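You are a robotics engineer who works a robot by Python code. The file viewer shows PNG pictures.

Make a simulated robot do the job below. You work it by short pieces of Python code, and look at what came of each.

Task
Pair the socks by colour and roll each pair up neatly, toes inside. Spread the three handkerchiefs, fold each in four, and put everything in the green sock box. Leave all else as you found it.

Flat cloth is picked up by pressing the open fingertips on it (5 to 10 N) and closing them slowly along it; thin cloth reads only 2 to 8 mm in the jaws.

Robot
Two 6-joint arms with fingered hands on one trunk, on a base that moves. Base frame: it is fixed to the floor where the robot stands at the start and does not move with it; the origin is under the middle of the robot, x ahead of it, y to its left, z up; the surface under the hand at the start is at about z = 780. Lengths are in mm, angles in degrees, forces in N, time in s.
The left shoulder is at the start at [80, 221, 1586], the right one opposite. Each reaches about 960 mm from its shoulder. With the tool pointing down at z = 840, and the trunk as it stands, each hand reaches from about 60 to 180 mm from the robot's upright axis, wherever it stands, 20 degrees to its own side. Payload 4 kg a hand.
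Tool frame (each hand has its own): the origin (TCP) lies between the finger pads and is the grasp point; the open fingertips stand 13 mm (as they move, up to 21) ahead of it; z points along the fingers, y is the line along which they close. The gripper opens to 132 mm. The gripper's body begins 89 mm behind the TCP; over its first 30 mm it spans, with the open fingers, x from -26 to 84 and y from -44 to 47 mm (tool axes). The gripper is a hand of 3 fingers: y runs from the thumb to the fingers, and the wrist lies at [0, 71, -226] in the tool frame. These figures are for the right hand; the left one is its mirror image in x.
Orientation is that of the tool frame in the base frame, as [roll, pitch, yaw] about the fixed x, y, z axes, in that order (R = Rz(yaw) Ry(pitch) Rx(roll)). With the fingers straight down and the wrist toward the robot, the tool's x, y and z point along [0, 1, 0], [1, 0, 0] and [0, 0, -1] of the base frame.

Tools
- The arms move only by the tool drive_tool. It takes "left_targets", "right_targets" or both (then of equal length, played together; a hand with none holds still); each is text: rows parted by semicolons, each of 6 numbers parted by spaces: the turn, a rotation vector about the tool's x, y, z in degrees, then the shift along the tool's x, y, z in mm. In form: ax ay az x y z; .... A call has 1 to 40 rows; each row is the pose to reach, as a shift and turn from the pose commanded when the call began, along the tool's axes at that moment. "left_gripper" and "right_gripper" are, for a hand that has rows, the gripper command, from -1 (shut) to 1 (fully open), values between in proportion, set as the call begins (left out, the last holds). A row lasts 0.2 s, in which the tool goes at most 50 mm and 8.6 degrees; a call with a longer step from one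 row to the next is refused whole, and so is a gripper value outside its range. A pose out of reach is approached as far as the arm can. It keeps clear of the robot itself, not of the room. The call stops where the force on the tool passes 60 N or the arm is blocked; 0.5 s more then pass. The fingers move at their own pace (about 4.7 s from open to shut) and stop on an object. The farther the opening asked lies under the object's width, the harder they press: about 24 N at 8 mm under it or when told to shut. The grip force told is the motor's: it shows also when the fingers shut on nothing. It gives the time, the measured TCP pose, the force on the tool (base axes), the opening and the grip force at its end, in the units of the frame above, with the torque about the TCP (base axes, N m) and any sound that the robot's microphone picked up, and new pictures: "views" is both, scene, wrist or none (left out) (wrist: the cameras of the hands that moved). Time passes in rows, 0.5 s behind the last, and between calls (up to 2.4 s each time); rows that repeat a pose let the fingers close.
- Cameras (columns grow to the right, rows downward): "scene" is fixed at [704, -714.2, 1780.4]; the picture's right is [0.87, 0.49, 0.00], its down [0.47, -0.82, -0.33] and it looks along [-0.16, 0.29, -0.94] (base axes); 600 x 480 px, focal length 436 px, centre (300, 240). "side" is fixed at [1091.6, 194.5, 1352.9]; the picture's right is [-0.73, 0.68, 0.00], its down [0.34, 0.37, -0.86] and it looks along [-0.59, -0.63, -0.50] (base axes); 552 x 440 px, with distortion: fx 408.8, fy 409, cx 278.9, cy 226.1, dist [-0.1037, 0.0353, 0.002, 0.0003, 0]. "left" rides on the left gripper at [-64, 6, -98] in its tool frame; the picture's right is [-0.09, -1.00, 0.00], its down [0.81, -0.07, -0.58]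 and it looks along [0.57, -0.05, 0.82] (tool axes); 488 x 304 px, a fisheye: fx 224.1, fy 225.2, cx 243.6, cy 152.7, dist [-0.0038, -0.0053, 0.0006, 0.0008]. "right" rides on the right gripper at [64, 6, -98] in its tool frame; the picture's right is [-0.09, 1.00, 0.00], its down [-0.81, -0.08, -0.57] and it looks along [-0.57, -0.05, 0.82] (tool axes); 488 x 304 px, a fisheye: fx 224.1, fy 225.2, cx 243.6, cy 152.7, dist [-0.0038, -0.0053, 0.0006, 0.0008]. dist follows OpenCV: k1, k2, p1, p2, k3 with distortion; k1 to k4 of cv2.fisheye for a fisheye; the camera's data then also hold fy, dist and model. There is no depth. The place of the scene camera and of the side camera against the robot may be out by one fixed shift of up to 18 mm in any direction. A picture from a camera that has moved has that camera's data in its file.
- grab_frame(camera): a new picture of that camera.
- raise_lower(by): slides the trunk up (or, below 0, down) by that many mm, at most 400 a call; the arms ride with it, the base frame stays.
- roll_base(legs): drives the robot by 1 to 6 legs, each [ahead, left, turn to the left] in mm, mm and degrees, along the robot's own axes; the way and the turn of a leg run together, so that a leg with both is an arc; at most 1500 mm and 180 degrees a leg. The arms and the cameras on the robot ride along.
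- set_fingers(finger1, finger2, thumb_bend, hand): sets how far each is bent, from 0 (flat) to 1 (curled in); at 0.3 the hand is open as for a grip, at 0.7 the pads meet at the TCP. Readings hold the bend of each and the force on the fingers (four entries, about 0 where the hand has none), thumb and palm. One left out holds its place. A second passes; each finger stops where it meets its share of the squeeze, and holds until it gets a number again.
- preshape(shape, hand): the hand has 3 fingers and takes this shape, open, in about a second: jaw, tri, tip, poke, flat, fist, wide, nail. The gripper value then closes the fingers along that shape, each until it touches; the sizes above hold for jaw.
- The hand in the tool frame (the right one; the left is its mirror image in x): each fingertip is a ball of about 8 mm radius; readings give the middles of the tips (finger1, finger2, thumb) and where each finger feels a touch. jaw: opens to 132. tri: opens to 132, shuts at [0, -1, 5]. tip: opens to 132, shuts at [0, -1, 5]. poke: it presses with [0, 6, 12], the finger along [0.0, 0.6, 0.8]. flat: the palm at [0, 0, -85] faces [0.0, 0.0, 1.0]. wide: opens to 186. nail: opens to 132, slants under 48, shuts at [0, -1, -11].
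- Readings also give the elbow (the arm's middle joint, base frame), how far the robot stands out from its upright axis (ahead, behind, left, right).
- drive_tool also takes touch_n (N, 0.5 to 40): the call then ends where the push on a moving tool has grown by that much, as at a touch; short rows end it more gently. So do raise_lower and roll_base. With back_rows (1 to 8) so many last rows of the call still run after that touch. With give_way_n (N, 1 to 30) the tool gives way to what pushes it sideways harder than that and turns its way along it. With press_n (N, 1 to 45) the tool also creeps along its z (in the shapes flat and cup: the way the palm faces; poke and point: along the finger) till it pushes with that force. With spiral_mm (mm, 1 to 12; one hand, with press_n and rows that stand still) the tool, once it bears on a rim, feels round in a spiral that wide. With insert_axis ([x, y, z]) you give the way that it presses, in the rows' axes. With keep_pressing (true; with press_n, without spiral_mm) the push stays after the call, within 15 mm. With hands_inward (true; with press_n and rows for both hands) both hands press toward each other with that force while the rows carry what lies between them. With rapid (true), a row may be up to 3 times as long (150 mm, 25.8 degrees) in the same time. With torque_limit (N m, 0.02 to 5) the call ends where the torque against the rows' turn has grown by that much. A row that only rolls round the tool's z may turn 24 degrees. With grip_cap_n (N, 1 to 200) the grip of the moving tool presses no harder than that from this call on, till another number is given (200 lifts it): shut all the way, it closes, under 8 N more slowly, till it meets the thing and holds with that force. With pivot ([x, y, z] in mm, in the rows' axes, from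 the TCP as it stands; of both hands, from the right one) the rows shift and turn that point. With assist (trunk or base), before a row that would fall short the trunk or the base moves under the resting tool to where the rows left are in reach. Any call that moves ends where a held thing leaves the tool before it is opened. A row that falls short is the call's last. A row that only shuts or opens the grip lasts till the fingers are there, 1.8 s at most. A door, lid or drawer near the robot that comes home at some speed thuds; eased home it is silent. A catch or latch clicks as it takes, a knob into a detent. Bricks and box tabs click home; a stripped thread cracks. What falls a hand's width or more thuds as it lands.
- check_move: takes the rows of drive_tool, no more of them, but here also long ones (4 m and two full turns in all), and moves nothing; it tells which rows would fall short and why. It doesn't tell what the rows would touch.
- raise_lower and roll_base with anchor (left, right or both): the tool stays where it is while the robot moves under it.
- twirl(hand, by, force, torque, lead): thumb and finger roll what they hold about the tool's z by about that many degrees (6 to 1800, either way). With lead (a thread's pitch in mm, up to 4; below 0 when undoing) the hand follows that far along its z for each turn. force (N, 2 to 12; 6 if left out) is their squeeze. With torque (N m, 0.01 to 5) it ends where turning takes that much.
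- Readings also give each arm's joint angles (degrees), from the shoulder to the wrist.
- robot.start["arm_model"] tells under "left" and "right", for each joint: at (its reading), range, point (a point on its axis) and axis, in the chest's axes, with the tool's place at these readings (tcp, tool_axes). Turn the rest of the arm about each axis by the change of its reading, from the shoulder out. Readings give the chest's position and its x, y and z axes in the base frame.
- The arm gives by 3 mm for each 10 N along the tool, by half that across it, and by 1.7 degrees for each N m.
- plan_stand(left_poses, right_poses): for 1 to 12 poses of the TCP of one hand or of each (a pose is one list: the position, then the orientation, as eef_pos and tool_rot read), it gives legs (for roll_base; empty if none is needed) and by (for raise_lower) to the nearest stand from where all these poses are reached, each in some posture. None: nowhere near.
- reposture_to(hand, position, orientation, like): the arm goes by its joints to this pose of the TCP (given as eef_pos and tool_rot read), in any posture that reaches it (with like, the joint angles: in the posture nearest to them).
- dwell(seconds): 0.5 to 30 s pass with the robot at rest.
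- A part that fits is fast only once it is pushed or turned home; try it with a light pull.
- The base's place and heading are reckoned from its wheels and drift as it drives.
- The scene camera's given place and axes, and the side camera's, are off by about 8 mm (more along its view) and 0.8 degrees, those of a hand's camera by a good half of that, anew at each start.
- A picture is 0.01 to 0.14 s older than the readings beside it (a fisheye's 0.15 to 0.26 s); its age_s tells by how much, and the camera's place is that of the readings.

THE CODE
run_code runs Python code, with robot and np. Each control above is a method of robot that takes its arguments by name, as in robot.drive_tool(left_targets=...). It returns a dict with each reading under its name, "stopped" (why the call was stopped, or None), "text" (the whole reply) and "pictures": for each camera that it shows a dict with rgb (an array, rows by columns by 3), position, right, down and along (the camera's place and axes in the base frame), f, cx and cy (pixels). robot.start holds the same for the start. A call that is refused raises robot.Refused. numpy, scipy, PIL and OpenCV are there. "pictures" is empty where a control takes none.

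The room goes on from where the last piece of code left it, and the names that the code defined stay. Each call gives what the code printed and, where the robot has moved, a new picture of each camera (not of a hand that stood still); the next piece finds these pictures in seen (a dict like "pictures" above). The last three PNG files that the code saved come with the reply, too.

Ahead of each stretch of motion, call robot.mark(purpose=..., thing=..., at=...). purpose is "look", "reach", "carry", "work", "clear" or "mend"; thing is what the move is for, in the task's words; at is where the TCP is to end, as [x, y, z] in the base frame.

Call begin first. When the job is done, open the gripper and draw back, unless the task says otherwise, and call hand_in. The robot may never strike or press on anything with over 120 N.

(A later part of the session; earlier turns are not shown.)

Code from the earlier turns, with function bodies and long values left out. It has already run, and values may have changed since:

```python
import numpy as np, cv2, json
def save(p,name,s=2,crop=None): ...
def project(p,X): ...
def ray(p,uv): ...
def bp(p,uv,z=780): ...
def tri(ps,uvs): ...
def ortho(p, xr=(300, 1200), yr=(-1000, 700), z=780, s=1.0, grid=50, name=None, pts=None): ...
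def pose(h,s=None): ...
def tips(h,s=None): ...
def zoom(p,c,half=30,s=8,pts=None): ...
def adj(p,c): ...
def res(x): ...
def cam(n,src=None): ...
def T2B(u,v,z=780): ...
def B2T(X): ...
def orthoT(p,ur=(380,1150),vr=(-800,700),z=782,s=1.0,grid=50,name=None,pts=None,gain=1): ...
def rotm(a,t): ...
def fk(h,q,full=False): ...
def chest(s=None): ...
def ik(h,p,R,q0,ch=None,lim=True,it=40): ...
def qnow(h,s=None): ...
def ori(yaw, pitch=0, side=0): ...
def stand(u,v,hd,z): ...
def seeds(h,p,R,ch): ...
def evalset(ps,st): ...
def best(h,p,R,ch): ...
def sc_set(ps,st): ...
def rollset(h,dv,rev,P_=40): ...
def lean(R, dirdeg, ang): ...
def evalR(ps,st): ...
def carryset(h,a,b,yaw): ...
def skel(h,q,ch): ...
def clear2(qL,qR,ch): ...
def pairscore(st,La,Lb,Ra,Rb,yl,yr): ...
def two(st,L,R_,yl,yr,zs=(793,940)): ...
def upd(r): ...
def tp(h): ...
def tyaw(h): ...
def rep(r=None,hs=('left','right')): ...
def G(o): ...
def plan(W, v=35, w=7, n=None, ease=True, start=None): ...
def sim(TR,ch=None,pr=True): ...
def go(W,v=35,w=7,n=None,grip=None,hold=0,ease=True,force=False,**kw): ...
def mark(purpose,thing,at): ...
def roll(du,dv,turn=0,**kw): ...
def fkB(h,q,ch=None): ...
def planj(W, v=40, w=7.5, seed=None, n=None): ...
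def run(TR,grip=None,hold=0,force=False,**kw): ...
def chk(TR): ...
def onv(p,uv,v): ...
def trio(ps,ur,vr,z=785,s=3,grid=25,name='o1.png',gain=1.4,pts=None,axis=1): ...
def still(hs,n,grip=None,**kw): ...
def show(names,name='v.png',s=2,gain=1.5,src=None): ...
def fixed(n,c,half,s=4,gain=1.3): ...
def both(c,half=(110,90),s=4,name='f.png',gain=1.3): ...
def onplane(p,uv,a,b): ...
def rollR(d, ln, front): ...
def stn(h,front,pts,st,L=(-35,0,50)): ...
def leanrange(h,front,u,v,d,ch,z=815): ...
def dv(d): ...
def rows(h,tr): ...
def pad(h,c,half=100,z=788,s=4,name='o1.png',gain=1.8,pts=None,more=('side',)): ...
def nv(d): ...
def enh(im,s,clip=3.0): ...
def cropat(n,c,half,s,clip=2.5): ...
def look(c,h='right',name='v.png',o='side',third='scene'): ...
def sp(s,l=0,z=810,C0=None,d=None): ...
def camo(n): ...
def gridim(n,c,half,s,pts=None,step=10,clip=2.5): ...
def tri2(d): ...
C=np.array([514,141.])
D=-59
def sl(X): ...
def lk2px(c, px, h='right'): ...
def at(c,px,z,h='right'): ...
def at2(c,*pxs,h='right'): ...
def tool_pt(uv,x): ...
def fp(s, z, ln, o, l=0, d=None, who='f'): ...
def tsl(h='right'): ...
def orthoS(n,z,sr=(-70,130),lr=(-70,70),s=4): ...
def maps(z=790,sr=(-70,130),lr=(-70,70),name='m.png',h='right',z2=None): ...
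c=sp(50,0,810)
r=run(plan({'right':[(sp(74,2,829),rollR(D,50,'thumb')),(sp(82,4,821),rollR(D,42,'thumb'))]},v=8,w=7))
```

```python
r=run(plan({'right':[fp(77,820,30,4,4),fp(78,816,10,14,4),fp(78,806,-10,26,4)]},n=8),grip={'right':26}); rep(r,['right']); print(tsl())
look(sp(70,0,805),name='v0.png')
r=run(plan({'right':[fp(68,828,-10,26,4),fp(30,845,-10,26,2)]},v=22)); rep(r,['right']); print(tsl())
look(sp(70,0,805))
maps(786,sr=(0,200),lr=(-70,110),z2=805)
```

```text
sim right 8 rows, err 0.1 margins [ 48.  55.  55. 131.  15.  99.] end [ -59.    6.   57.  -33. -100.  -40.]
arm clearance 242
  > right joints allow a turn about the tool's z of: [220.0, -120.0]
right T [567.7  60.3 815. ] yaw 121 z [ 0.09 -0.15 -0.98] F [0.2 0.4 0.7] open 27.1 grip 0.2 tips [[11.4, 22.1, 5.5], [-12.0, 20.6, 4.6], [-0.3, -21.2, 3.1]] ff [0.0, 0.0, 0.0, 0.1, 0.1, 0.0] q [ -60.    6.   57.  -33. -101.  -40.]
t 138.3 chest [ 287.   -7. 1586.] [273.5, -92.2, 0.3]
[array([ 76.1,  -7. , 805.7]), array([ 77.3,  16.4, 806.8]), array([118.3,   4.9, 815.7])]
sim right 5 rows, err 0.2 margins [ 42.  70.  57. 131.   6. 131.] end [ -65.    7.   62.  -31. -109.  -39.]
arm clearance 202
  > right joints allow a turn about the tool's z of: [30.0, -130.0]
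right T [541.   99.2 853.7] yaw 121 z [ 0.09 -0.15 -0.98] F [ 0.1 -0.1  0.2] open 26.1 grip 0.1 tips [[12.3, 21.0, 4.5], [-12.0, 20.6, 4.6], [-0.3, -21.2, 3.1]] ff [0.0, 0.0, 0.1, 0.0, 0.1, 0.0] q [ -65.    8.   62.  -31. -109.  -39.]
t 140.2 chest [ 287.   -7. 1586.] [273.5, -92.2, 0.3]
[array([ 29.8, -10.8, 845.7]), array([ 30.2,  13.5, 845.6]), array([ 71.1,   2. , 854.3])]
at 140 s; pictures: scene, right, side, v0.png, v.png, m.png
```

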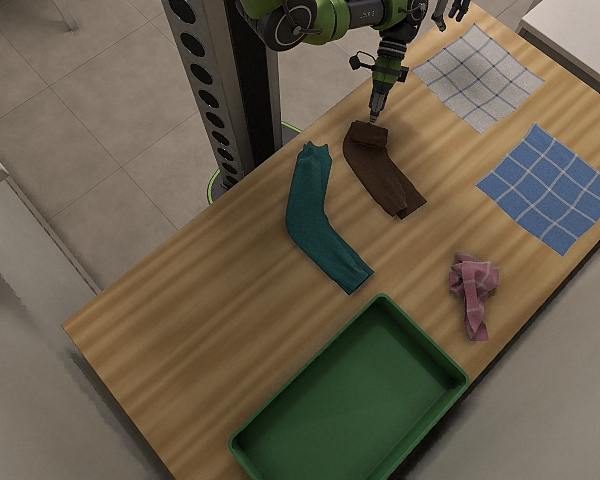

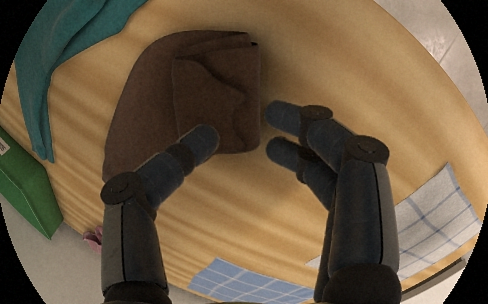

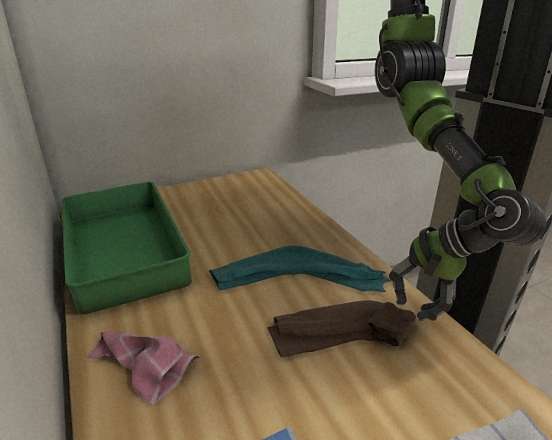

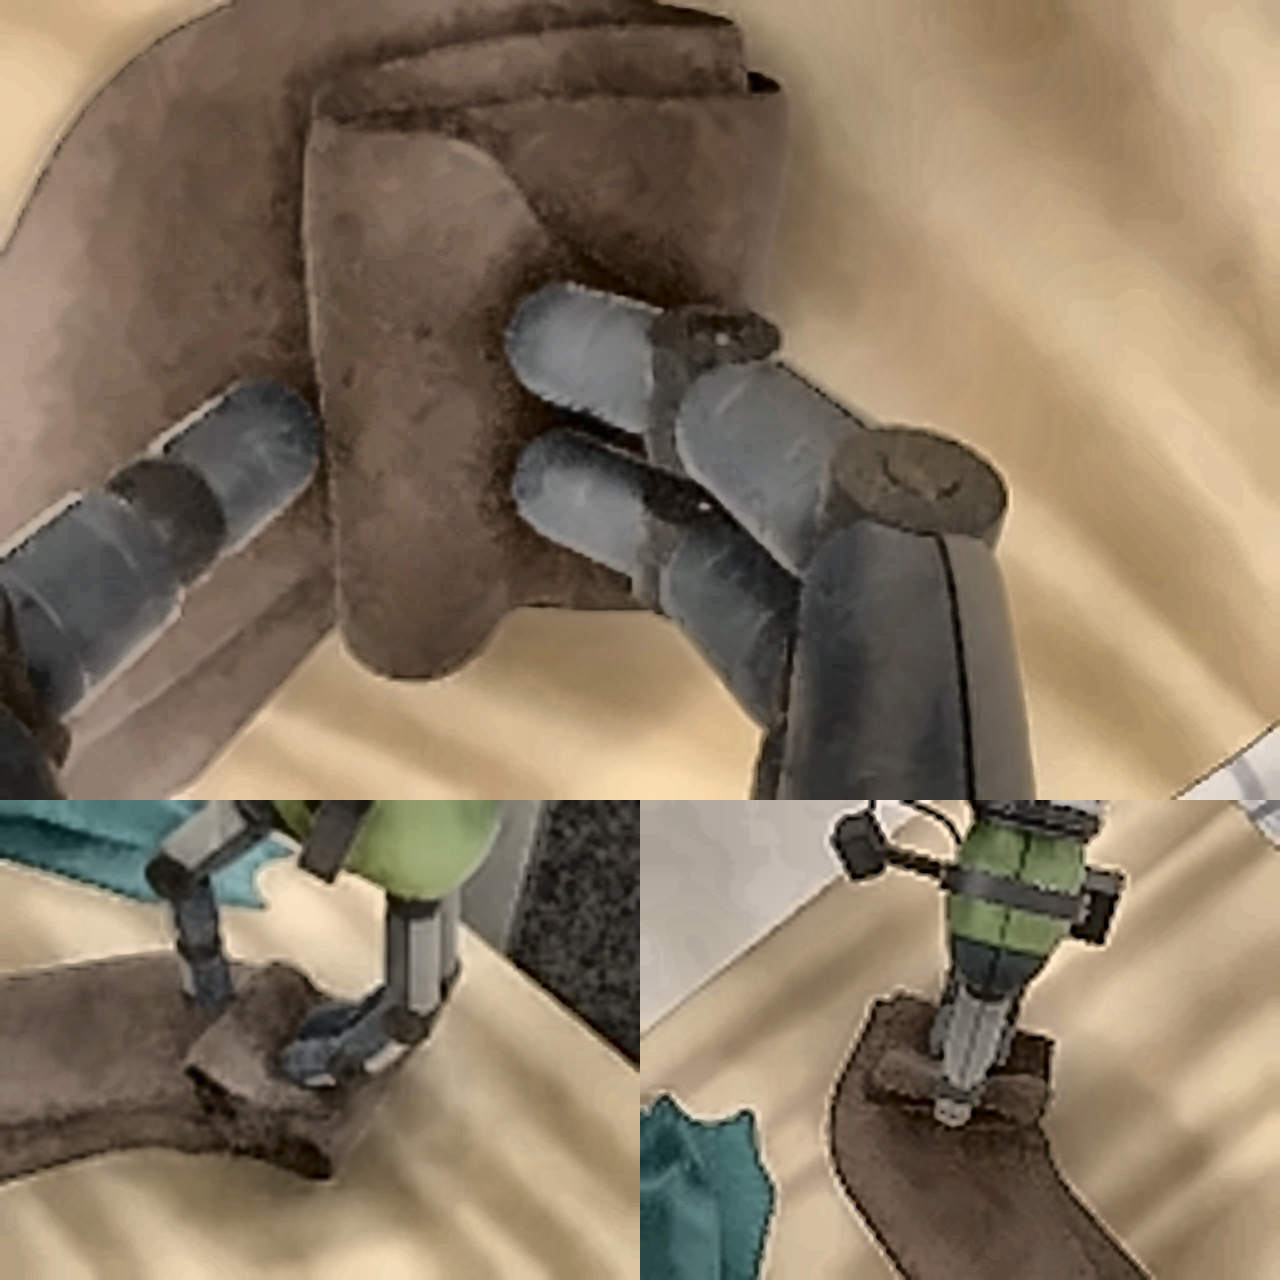

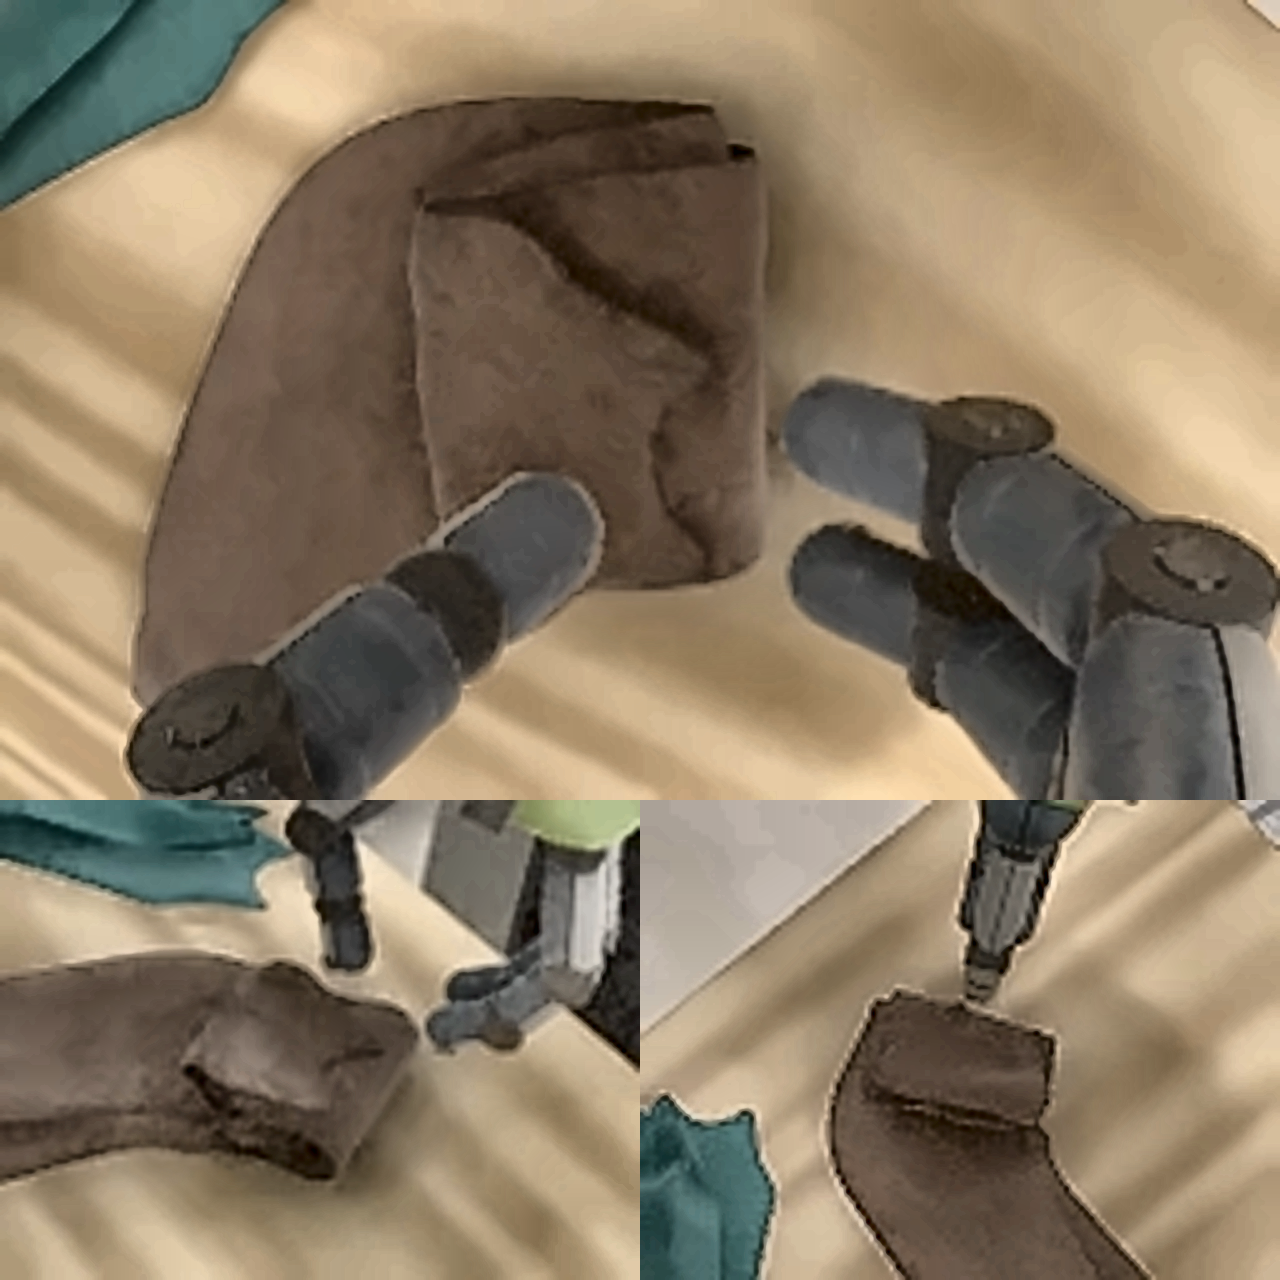

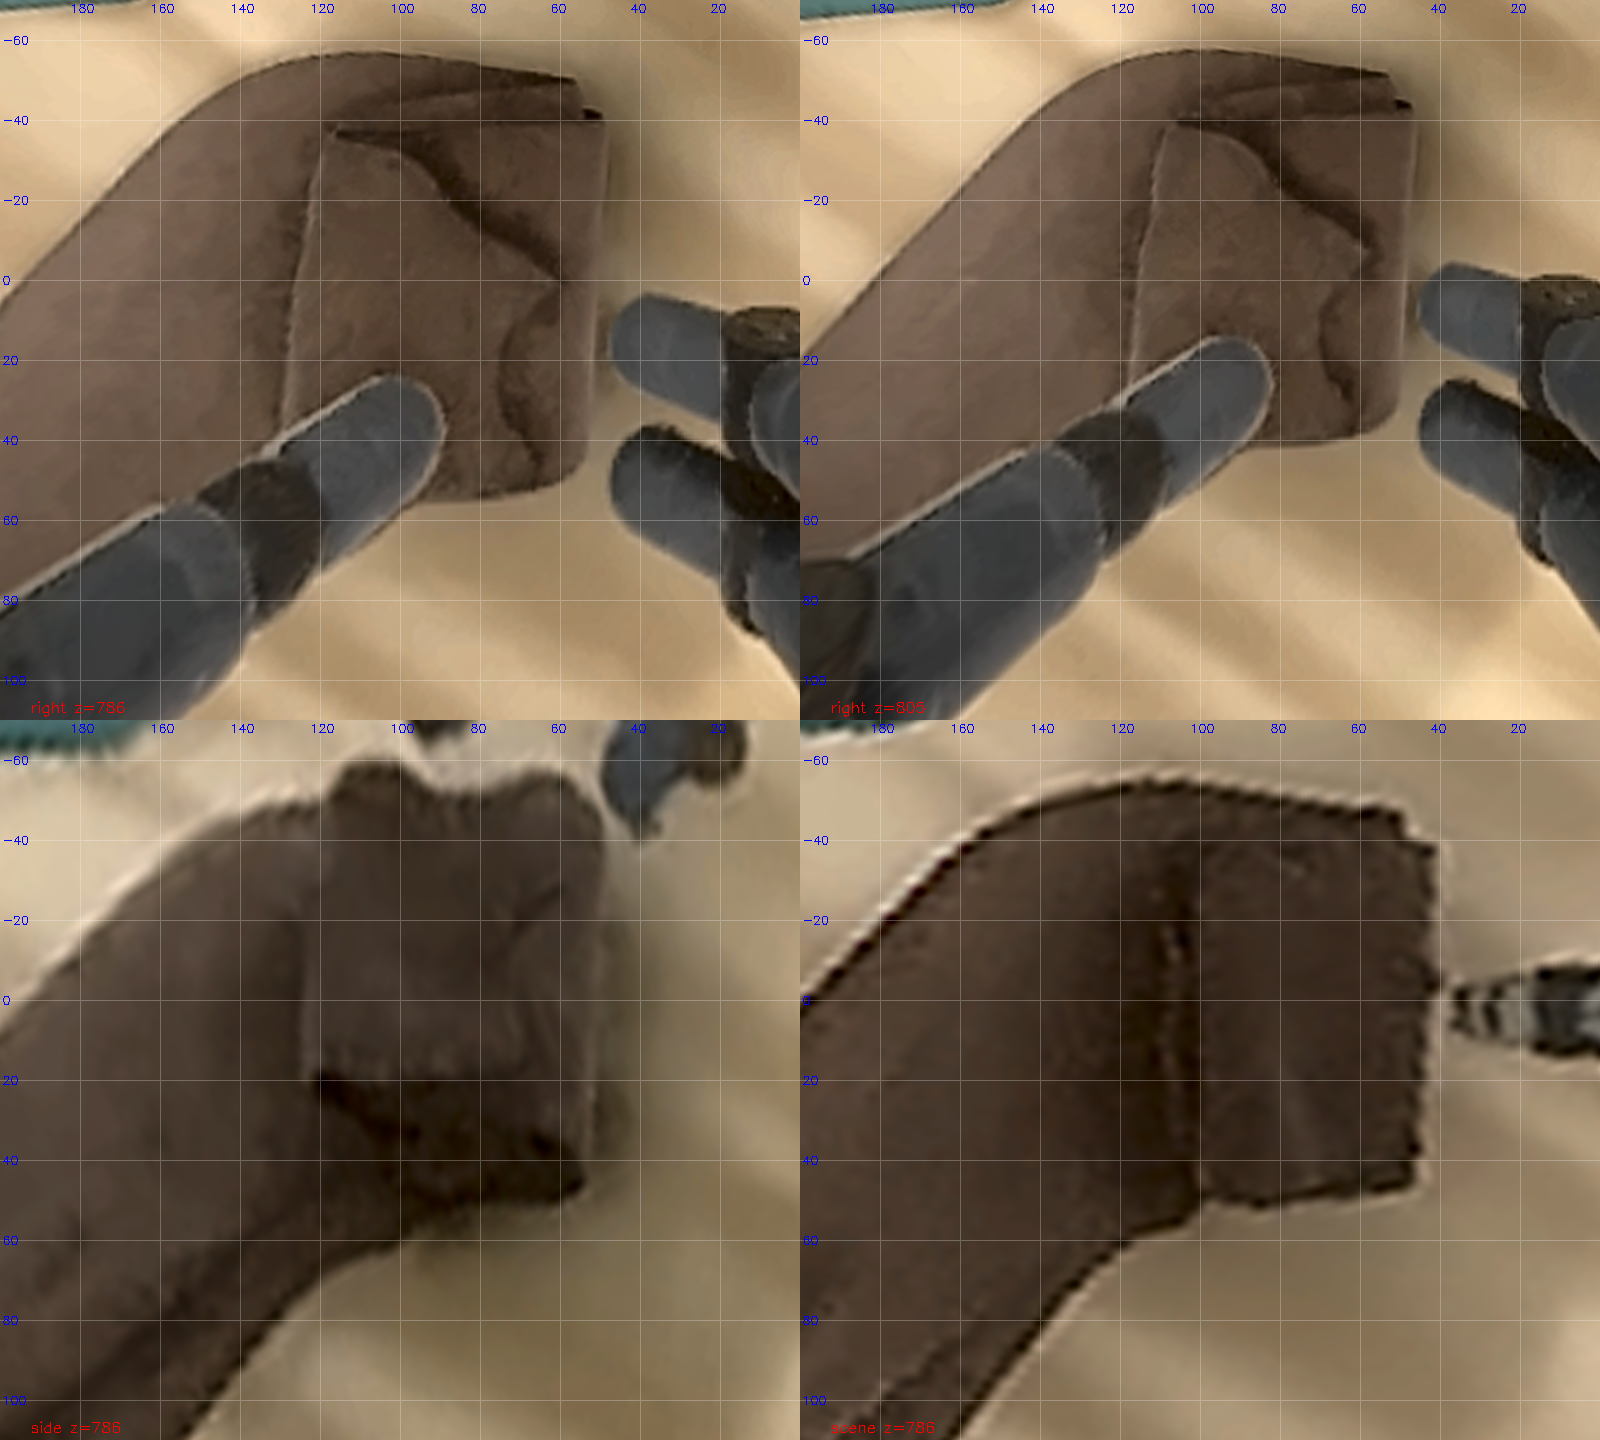

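```python
CB,DB=C.copy(),D
C=np.array([495,-45.]); D=-55
maps(785,sr=(-40,160),lr=(-70,70),z2=792)
```

```text
at 140 s; pictures: m.png
```

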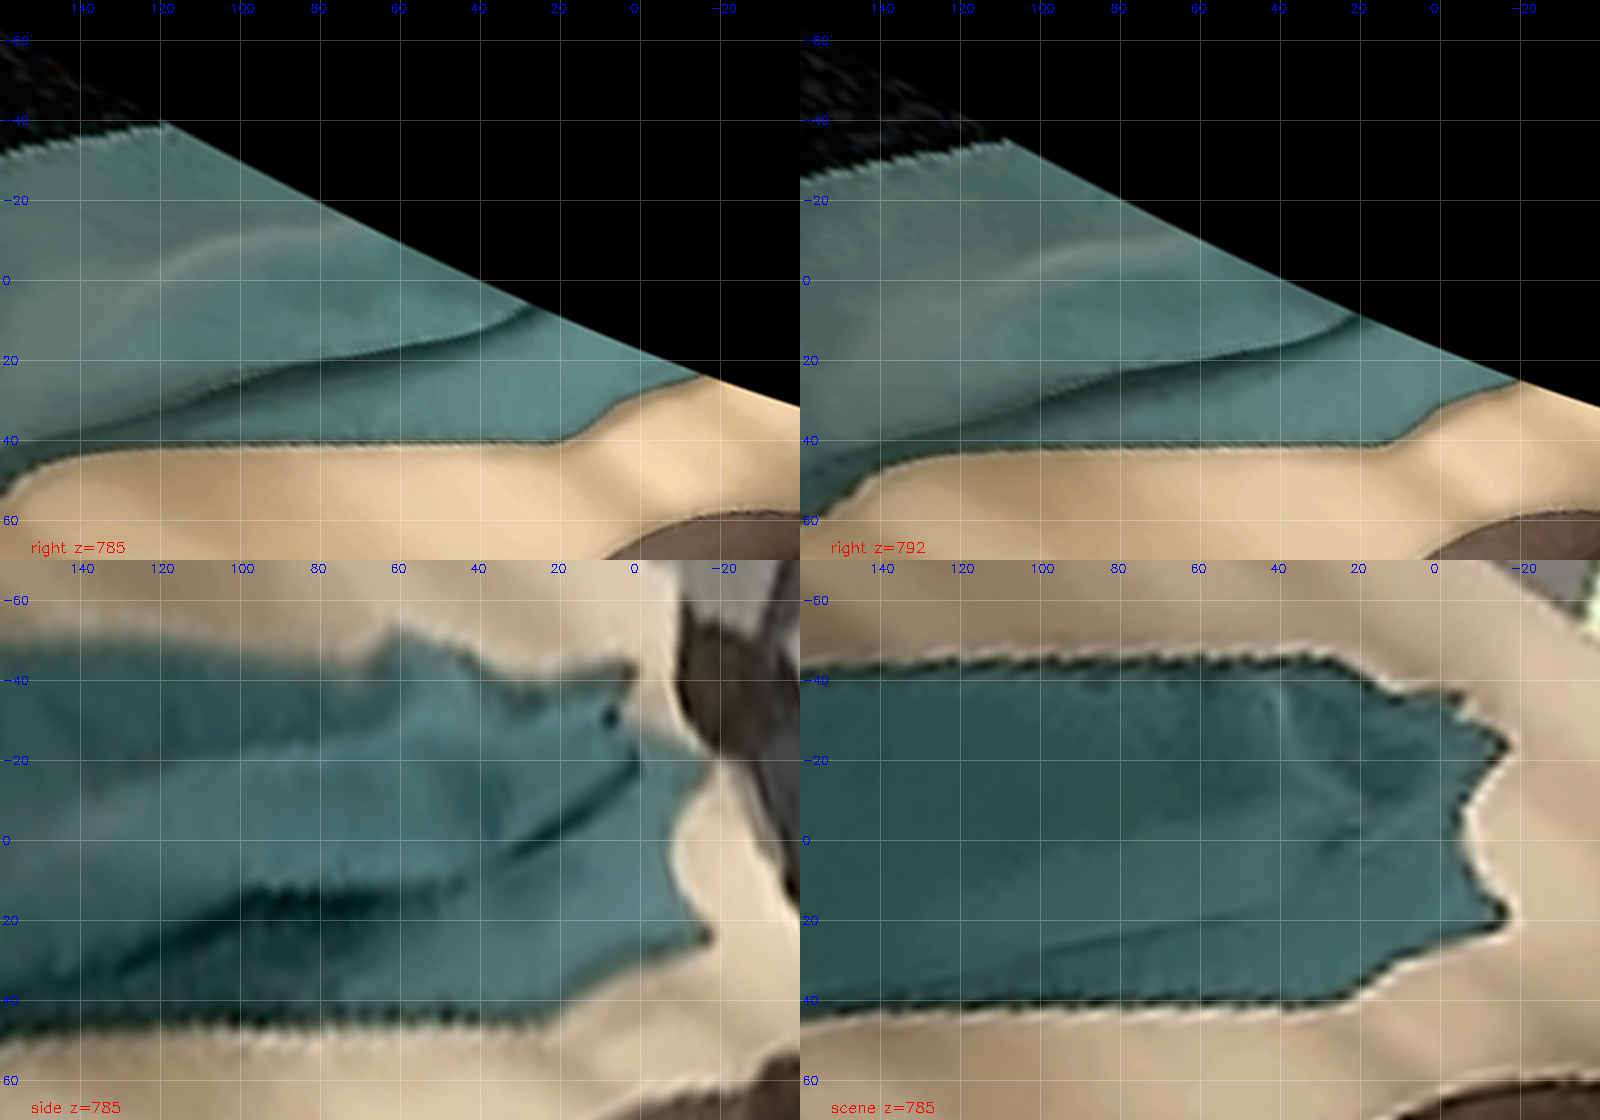

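```python
mark('reach','toes of the teal pair',sp(19,-6,797))
TRr=plan({'right':[(sp(-40,20,856),rollR(-57,-6,'thumb')),fp(-4,826,-4,30,-6)]},v=30)
r=run(TRr,grip={'right':30}); rep(r,['right']); print(tsl())
maps(784,sr=(-40,160),lr=(-70,70),z2=792)
```

```text
sim right 9 rows, err 0.0 margins [ 36.  46.  59. 133.   3. 133.] end [ -66.  -20.   87.  -28. -101.  -39.]
arm clearance 208
  > right joints allow a turn about the tool's z of: [220.0, -110.0]
right T [500.  -64.2 832.1] yaw 124 z [ 0.04 -0.06 -1.  ] F [-0.3  0.6  0.1] open 29.7 grip 0.1 tips [[13.0, 22.4, 5.2], [-12.0, 22.4, 4.9], [0.2, -23.7, 4.0]] ff [0.0, 0.0, 0.0, 0.0, 0.1, 0.0] q [ -67.  -20.   87.  -28. -102.  -38.]
t 142.9 chest [ 287.   -8. 1586.] [273.5, -92.2, 0.3]
[array([ -3.5, -19.6, 825.3]), array([ -3.2,   5.4, 825.7]), array([ 42.6,  -7.3, 829.8])]
at 143 s; pictures: scene, right, side, m.png
```

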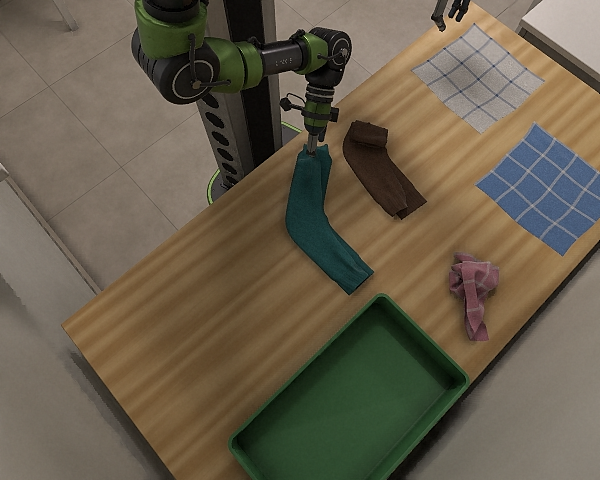

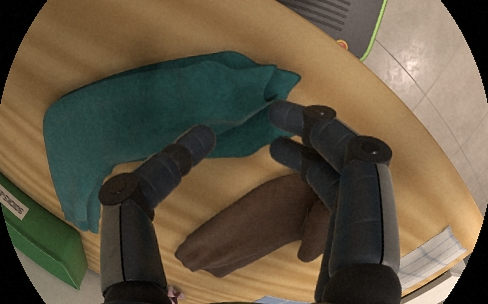

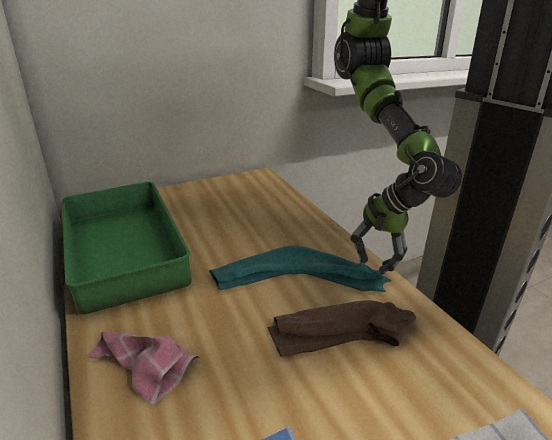

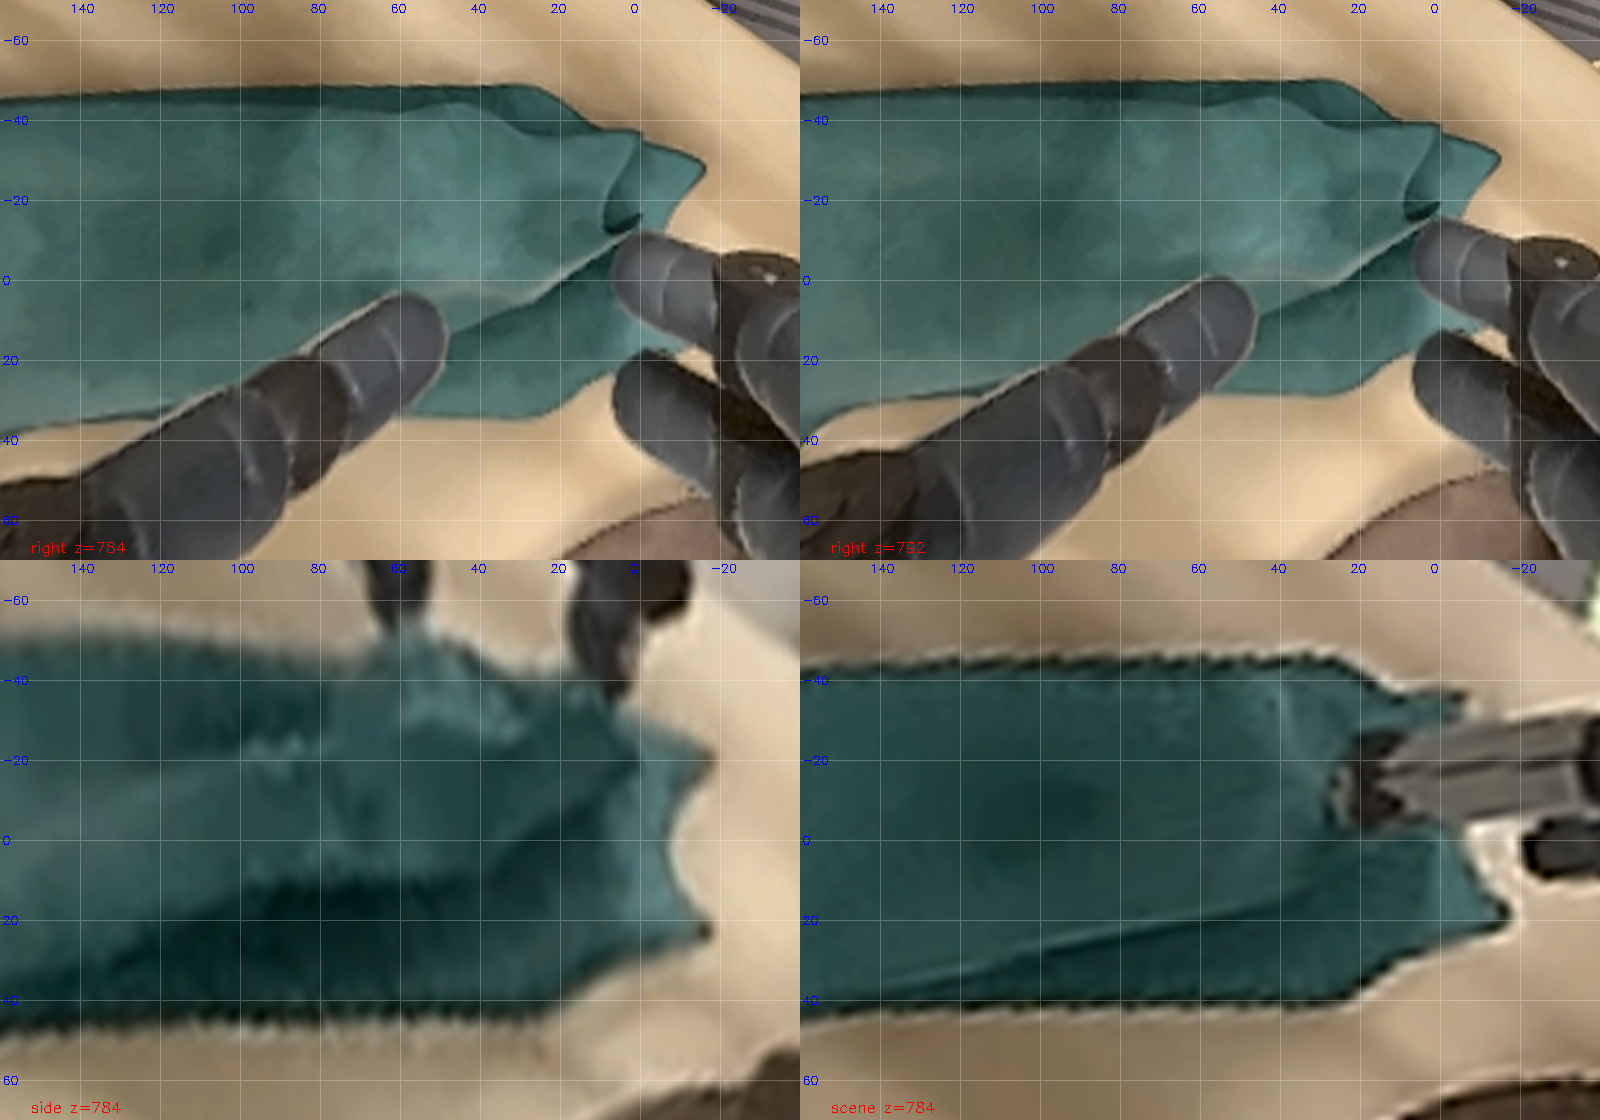

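```python
r=run(plan({'right':[fp(-3,808,-4.5,30,-8),fp(-2,791,-4.5,30,-8)]},v=14)); rep(r,['right']); print(tsl())
r=still(['right'],2,press_n=9); rep(r,['right']); print(tsl())
r=still(['right'],7,grip={'right':0},press_n=9); rep(r,['right']); print(tsl())
look(sp(20,-7,800))
```

```text
sim right 5 rows, err 0.2 margins [ 41.  46.  61. 136.  14. 134.] end [-66. -17.  78. -28. -96. -36.]
arm clearance 302
  > right joints allow a turn about the tool's z of: [220.0, -110.0]
right T [500.2 -64.8 798. ] yaw 125 z [ 0.04 -0.06 -1.  ] F [-0.1  0.7  1.6] open 30.0 grip 0.1 tips [[12.4, 22.2, 4.7], [-12.0, 22.4, 4.9], [0.2, -23.7, 4.0]] ff [0.0, 0.0, 0.0, 0.0, 0.0, 0.0] q [-67. -18.  79. -28. -96. -36.]
t 144.3 chest [ 287.   -8. 1586.] [273.5, -92.2, 0.3]
[array([ -2.6, -19.4, 791.7]), array([ -2.8,   5. , 791.6]), array([ 43.1,  -7.3, 795.7])]
  > right joints allow a turn about the tool's z of: [220.0, -110.0]
right T [500.4 -64.5 797.4] yaw 125 z [ 0.04 -0.06 -1.  ] F [-0.2  0.9  7.3] open 30.0 grip 0.0 tips [[12.4, 22.2, 4.7], [-12.0, 22.4, 4.9], [0.2, -23.7, 4.0]] ff [0.0, 0.0, 0.0, 0.1, 0.1, 0.0] q [-67. -17.  78. -28. -96. -36.]
t 145.3 chest [ 287.   -8. 1586.] [273.5, -92.2, 0.3]
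[array([ -2.6, -19.3, 791.1]), array([ -2.9,   5.1, 790.8]), array([ 43. ,  -6.8, 795.2])]
  > right joints allow a turn about the tool's z of: [220.0, -110.0]
right T [500.6 -65.6 795.2] yaw 125 z [ 0.04 -0.07 -1.  ] F [ 0.7 -0.1  9.8] open 0.0 grip 23.8 tips [[11.8, 1.7, 4.5], [-12.3, 2.6, 4.7], [-0.2, -11.2, 2.9]] ff [0.0, 0.0, 0.0, 0.1, 0.0, 0.1] q [-67. -17.  77. -28. -96. -36.]
t 149.3 chest [ 287.   -8. 1586.] [273.5, -92.2, 0.3]
[array([ 18.8, -19.1, 790.6]), array([ 17.8,   5. , 790.3]), array([ 31.5,  -7. , 793.2])]
at 149 s; pictures: scene, right, side, v.png
```

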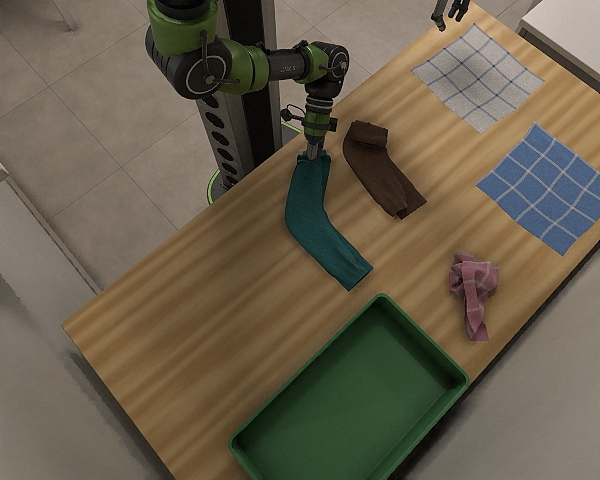

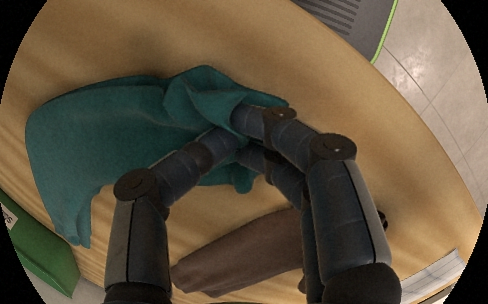

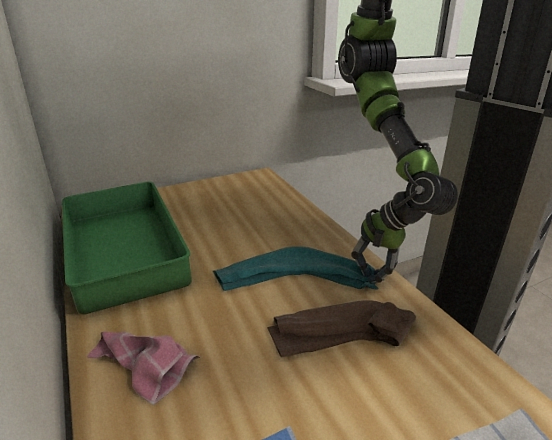

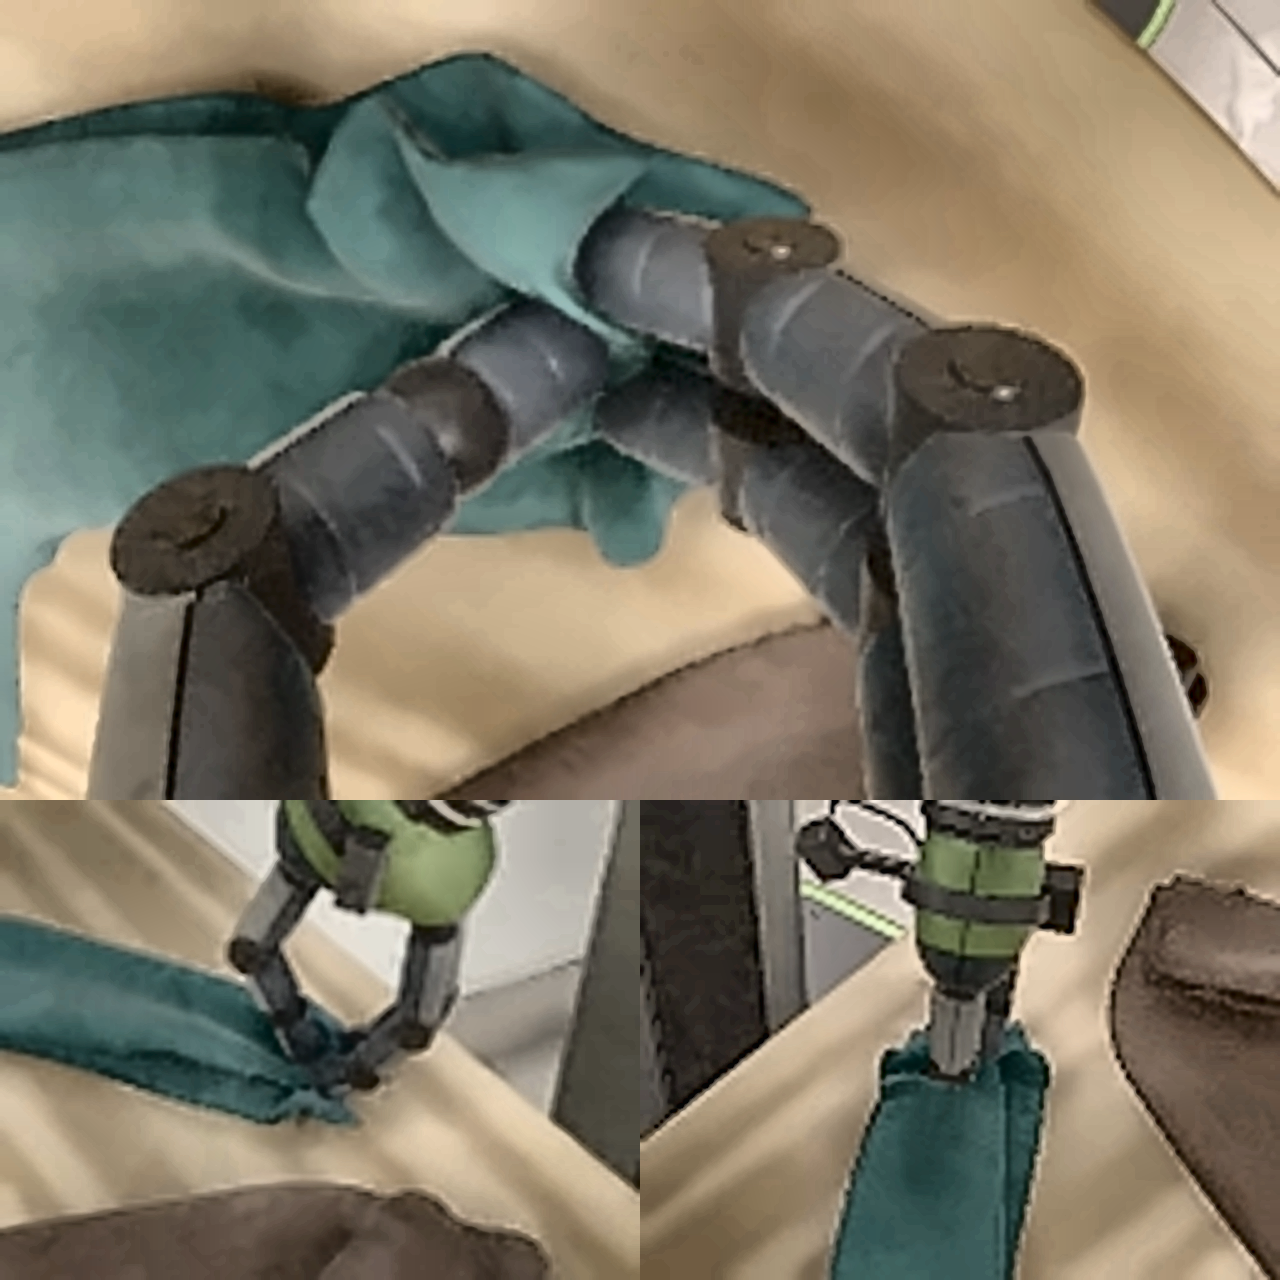

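```python
mark('work','rolling the teal pair',sp(60,-5,812))
r=run(plan({'right':[(sp(16,-6,812),rollR(D,18,'thumb')),(sp(22,-6,826),rollR(D,44,'thumb')),(sp(44,-5,826),rollR(D,50,'thumb'))]},v=9,w=7)); rep(r,['right']); print(tsl())
look(sp(40,-7,805))
```

```text
sim right 12 rows, err 0.2 margins [ 43.  37.  55. 136.  22.  46.] end [  14.  -23.   84.    9.  -66. -126.]
arm clearance 325
  > right joints allow a turn about the tool's z of: [100.0, -20.0]
right T [516.3 -84.1 823.2] yaw 125 z [-0.44  0.63 -0.64] F [-0.3 -0.7 -1.9] open 0.0 grip 23.6 tips [[11.8, 1.7, 4.5], [-12.3, 2.6, 4.7], [-0.1, -10.3, 2.1]] ff [0.0, 0.0, 0.0, 0.1, 0.0, 0.0] q [  14.  -23.   83.   10.  -66. -127.]
t 152.1 chest [ 287.   -8. 1586.] [273.5, -92.2, 0.3]
[array([ 39.6, -16.7, 821.6]), array([ 39.1,   7.4, 822.2]), array([ 49.2,  -4.9, 813.9])]
at 153 s; pictures: scene, right, side, v.png
```

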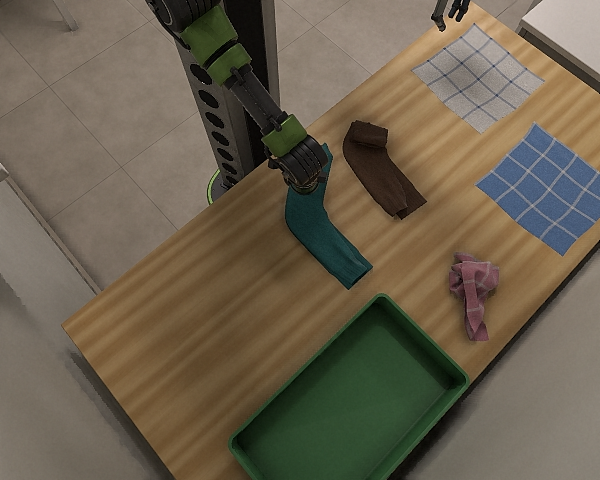

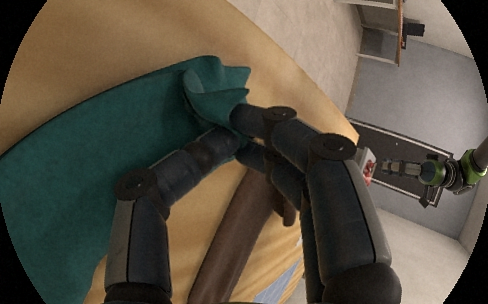

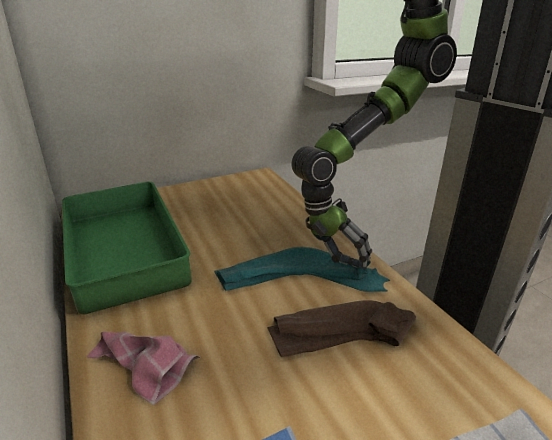

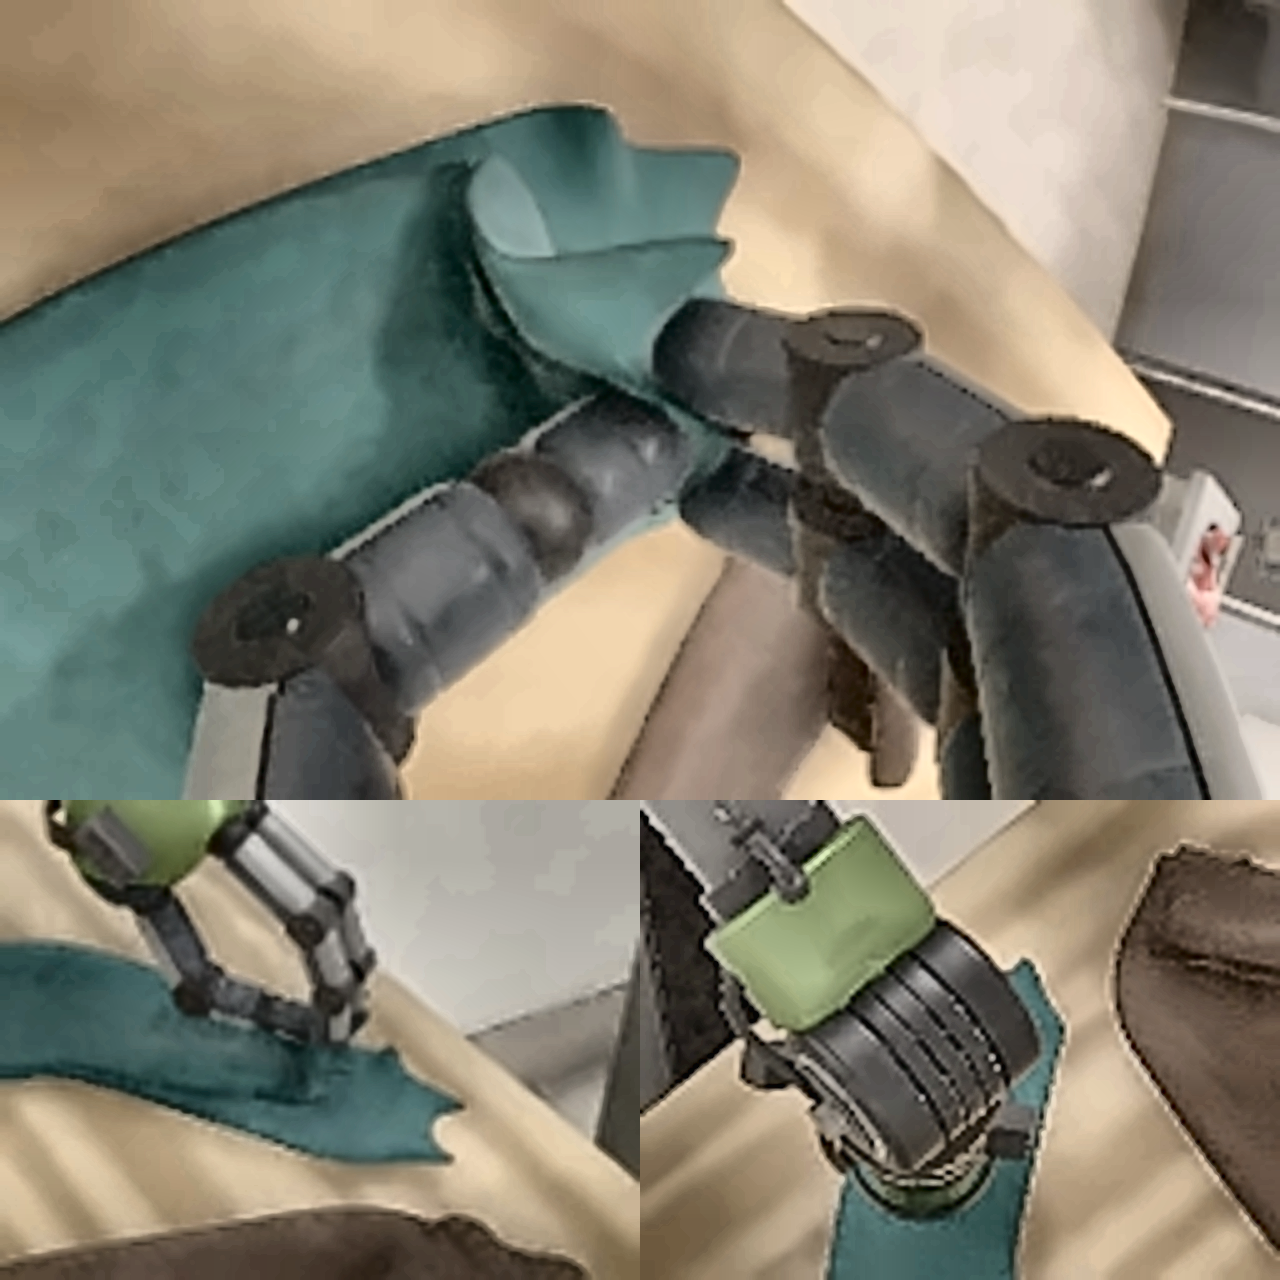

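```python
r=run(plan({'right':[(sp(56,-2,822),rollR(D,48,'thumb')),(sp(62,0,816),rollR(D,42,'thumb'))]},v=8,w=7)); rep(r,['right']); print(tsl())
look(sp(50,-7,805),name='v0.png')
r=run(plan({'right':[fp(59,817,28,3,0),fp(65,813,8,13,0),fp(72,804,-8,24,0),fp(80,801,-14,28,0)]},n=10),grip={'right':28}); rep(r,['right']); print(tsl())
look(sp(50,-7,805))
```

```text
sim right 5 rows, err 0.3 margins [ 92.  42.  62. 155.  49.  45.] end [  10.  -24.   85.    2.  -62. -119.]
arm clearance 382
  > right joints allow a turn about the tool's z of: [100.0, -30.0]
right T [530.7 -96.2 816.2] yaw 125 z [-0.39  0.55 -0.74] F [ 0.5 -0.8 -1.2] open 0.0 grip 23.9 tips [[11.8, 1.7, 4.5], [-12.3, 2.6, 4.7], [-0.1, -10.3, 2.1]] ff [0.1, 0.1, 0.0, 0.0, 0.0, 0.0] q [   9.  -24.   86.    2.  -62. -119.]
t 154.2 chest [ 287.   -9. 1586.] [273.5, -92.2, 0.3]
[array([ 58.2, -11.9, 814. ]), array([ 57.4,  12.2, 814.4]), array([ 68.7,  -0. , 807.7])]
sim right 10 rows, err 0.1 margins [ 52.  38.  55. 123.  19.  57.] end [-55. -20.  79. -41. -96. -44.]
arm clearance 359
  > right joints allow a turn about the tool's z of: [230.0, -100.0]
right T [ 552.6 -126.4  811.1] yaw 125 z [ 0.14 -0.2  -0.97] F [-0.3  1.   1.3] open 27.7 grip 0.1 tips [[11.6, 22.1, 6.6], [-12.1, 21.7, 5.1], [-0.4, -22.9, 3.8]] ff [0.0, 0.0, 0.0, 0.0, 0.1, 0.0] q [-56. -20.  80. -40. -97. -44.]
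t 158.1 chest [ 287.   -9. 1586.] [273.5, -92.2, 0.3]
[array([ 79.9, -11.1, 799.4]), array([ 79.9,  12.6, 801. ]), array([122.9,   0.9, 812.9])]
at 159 s; pictures: scene, right, side, v0.png, v.png
```

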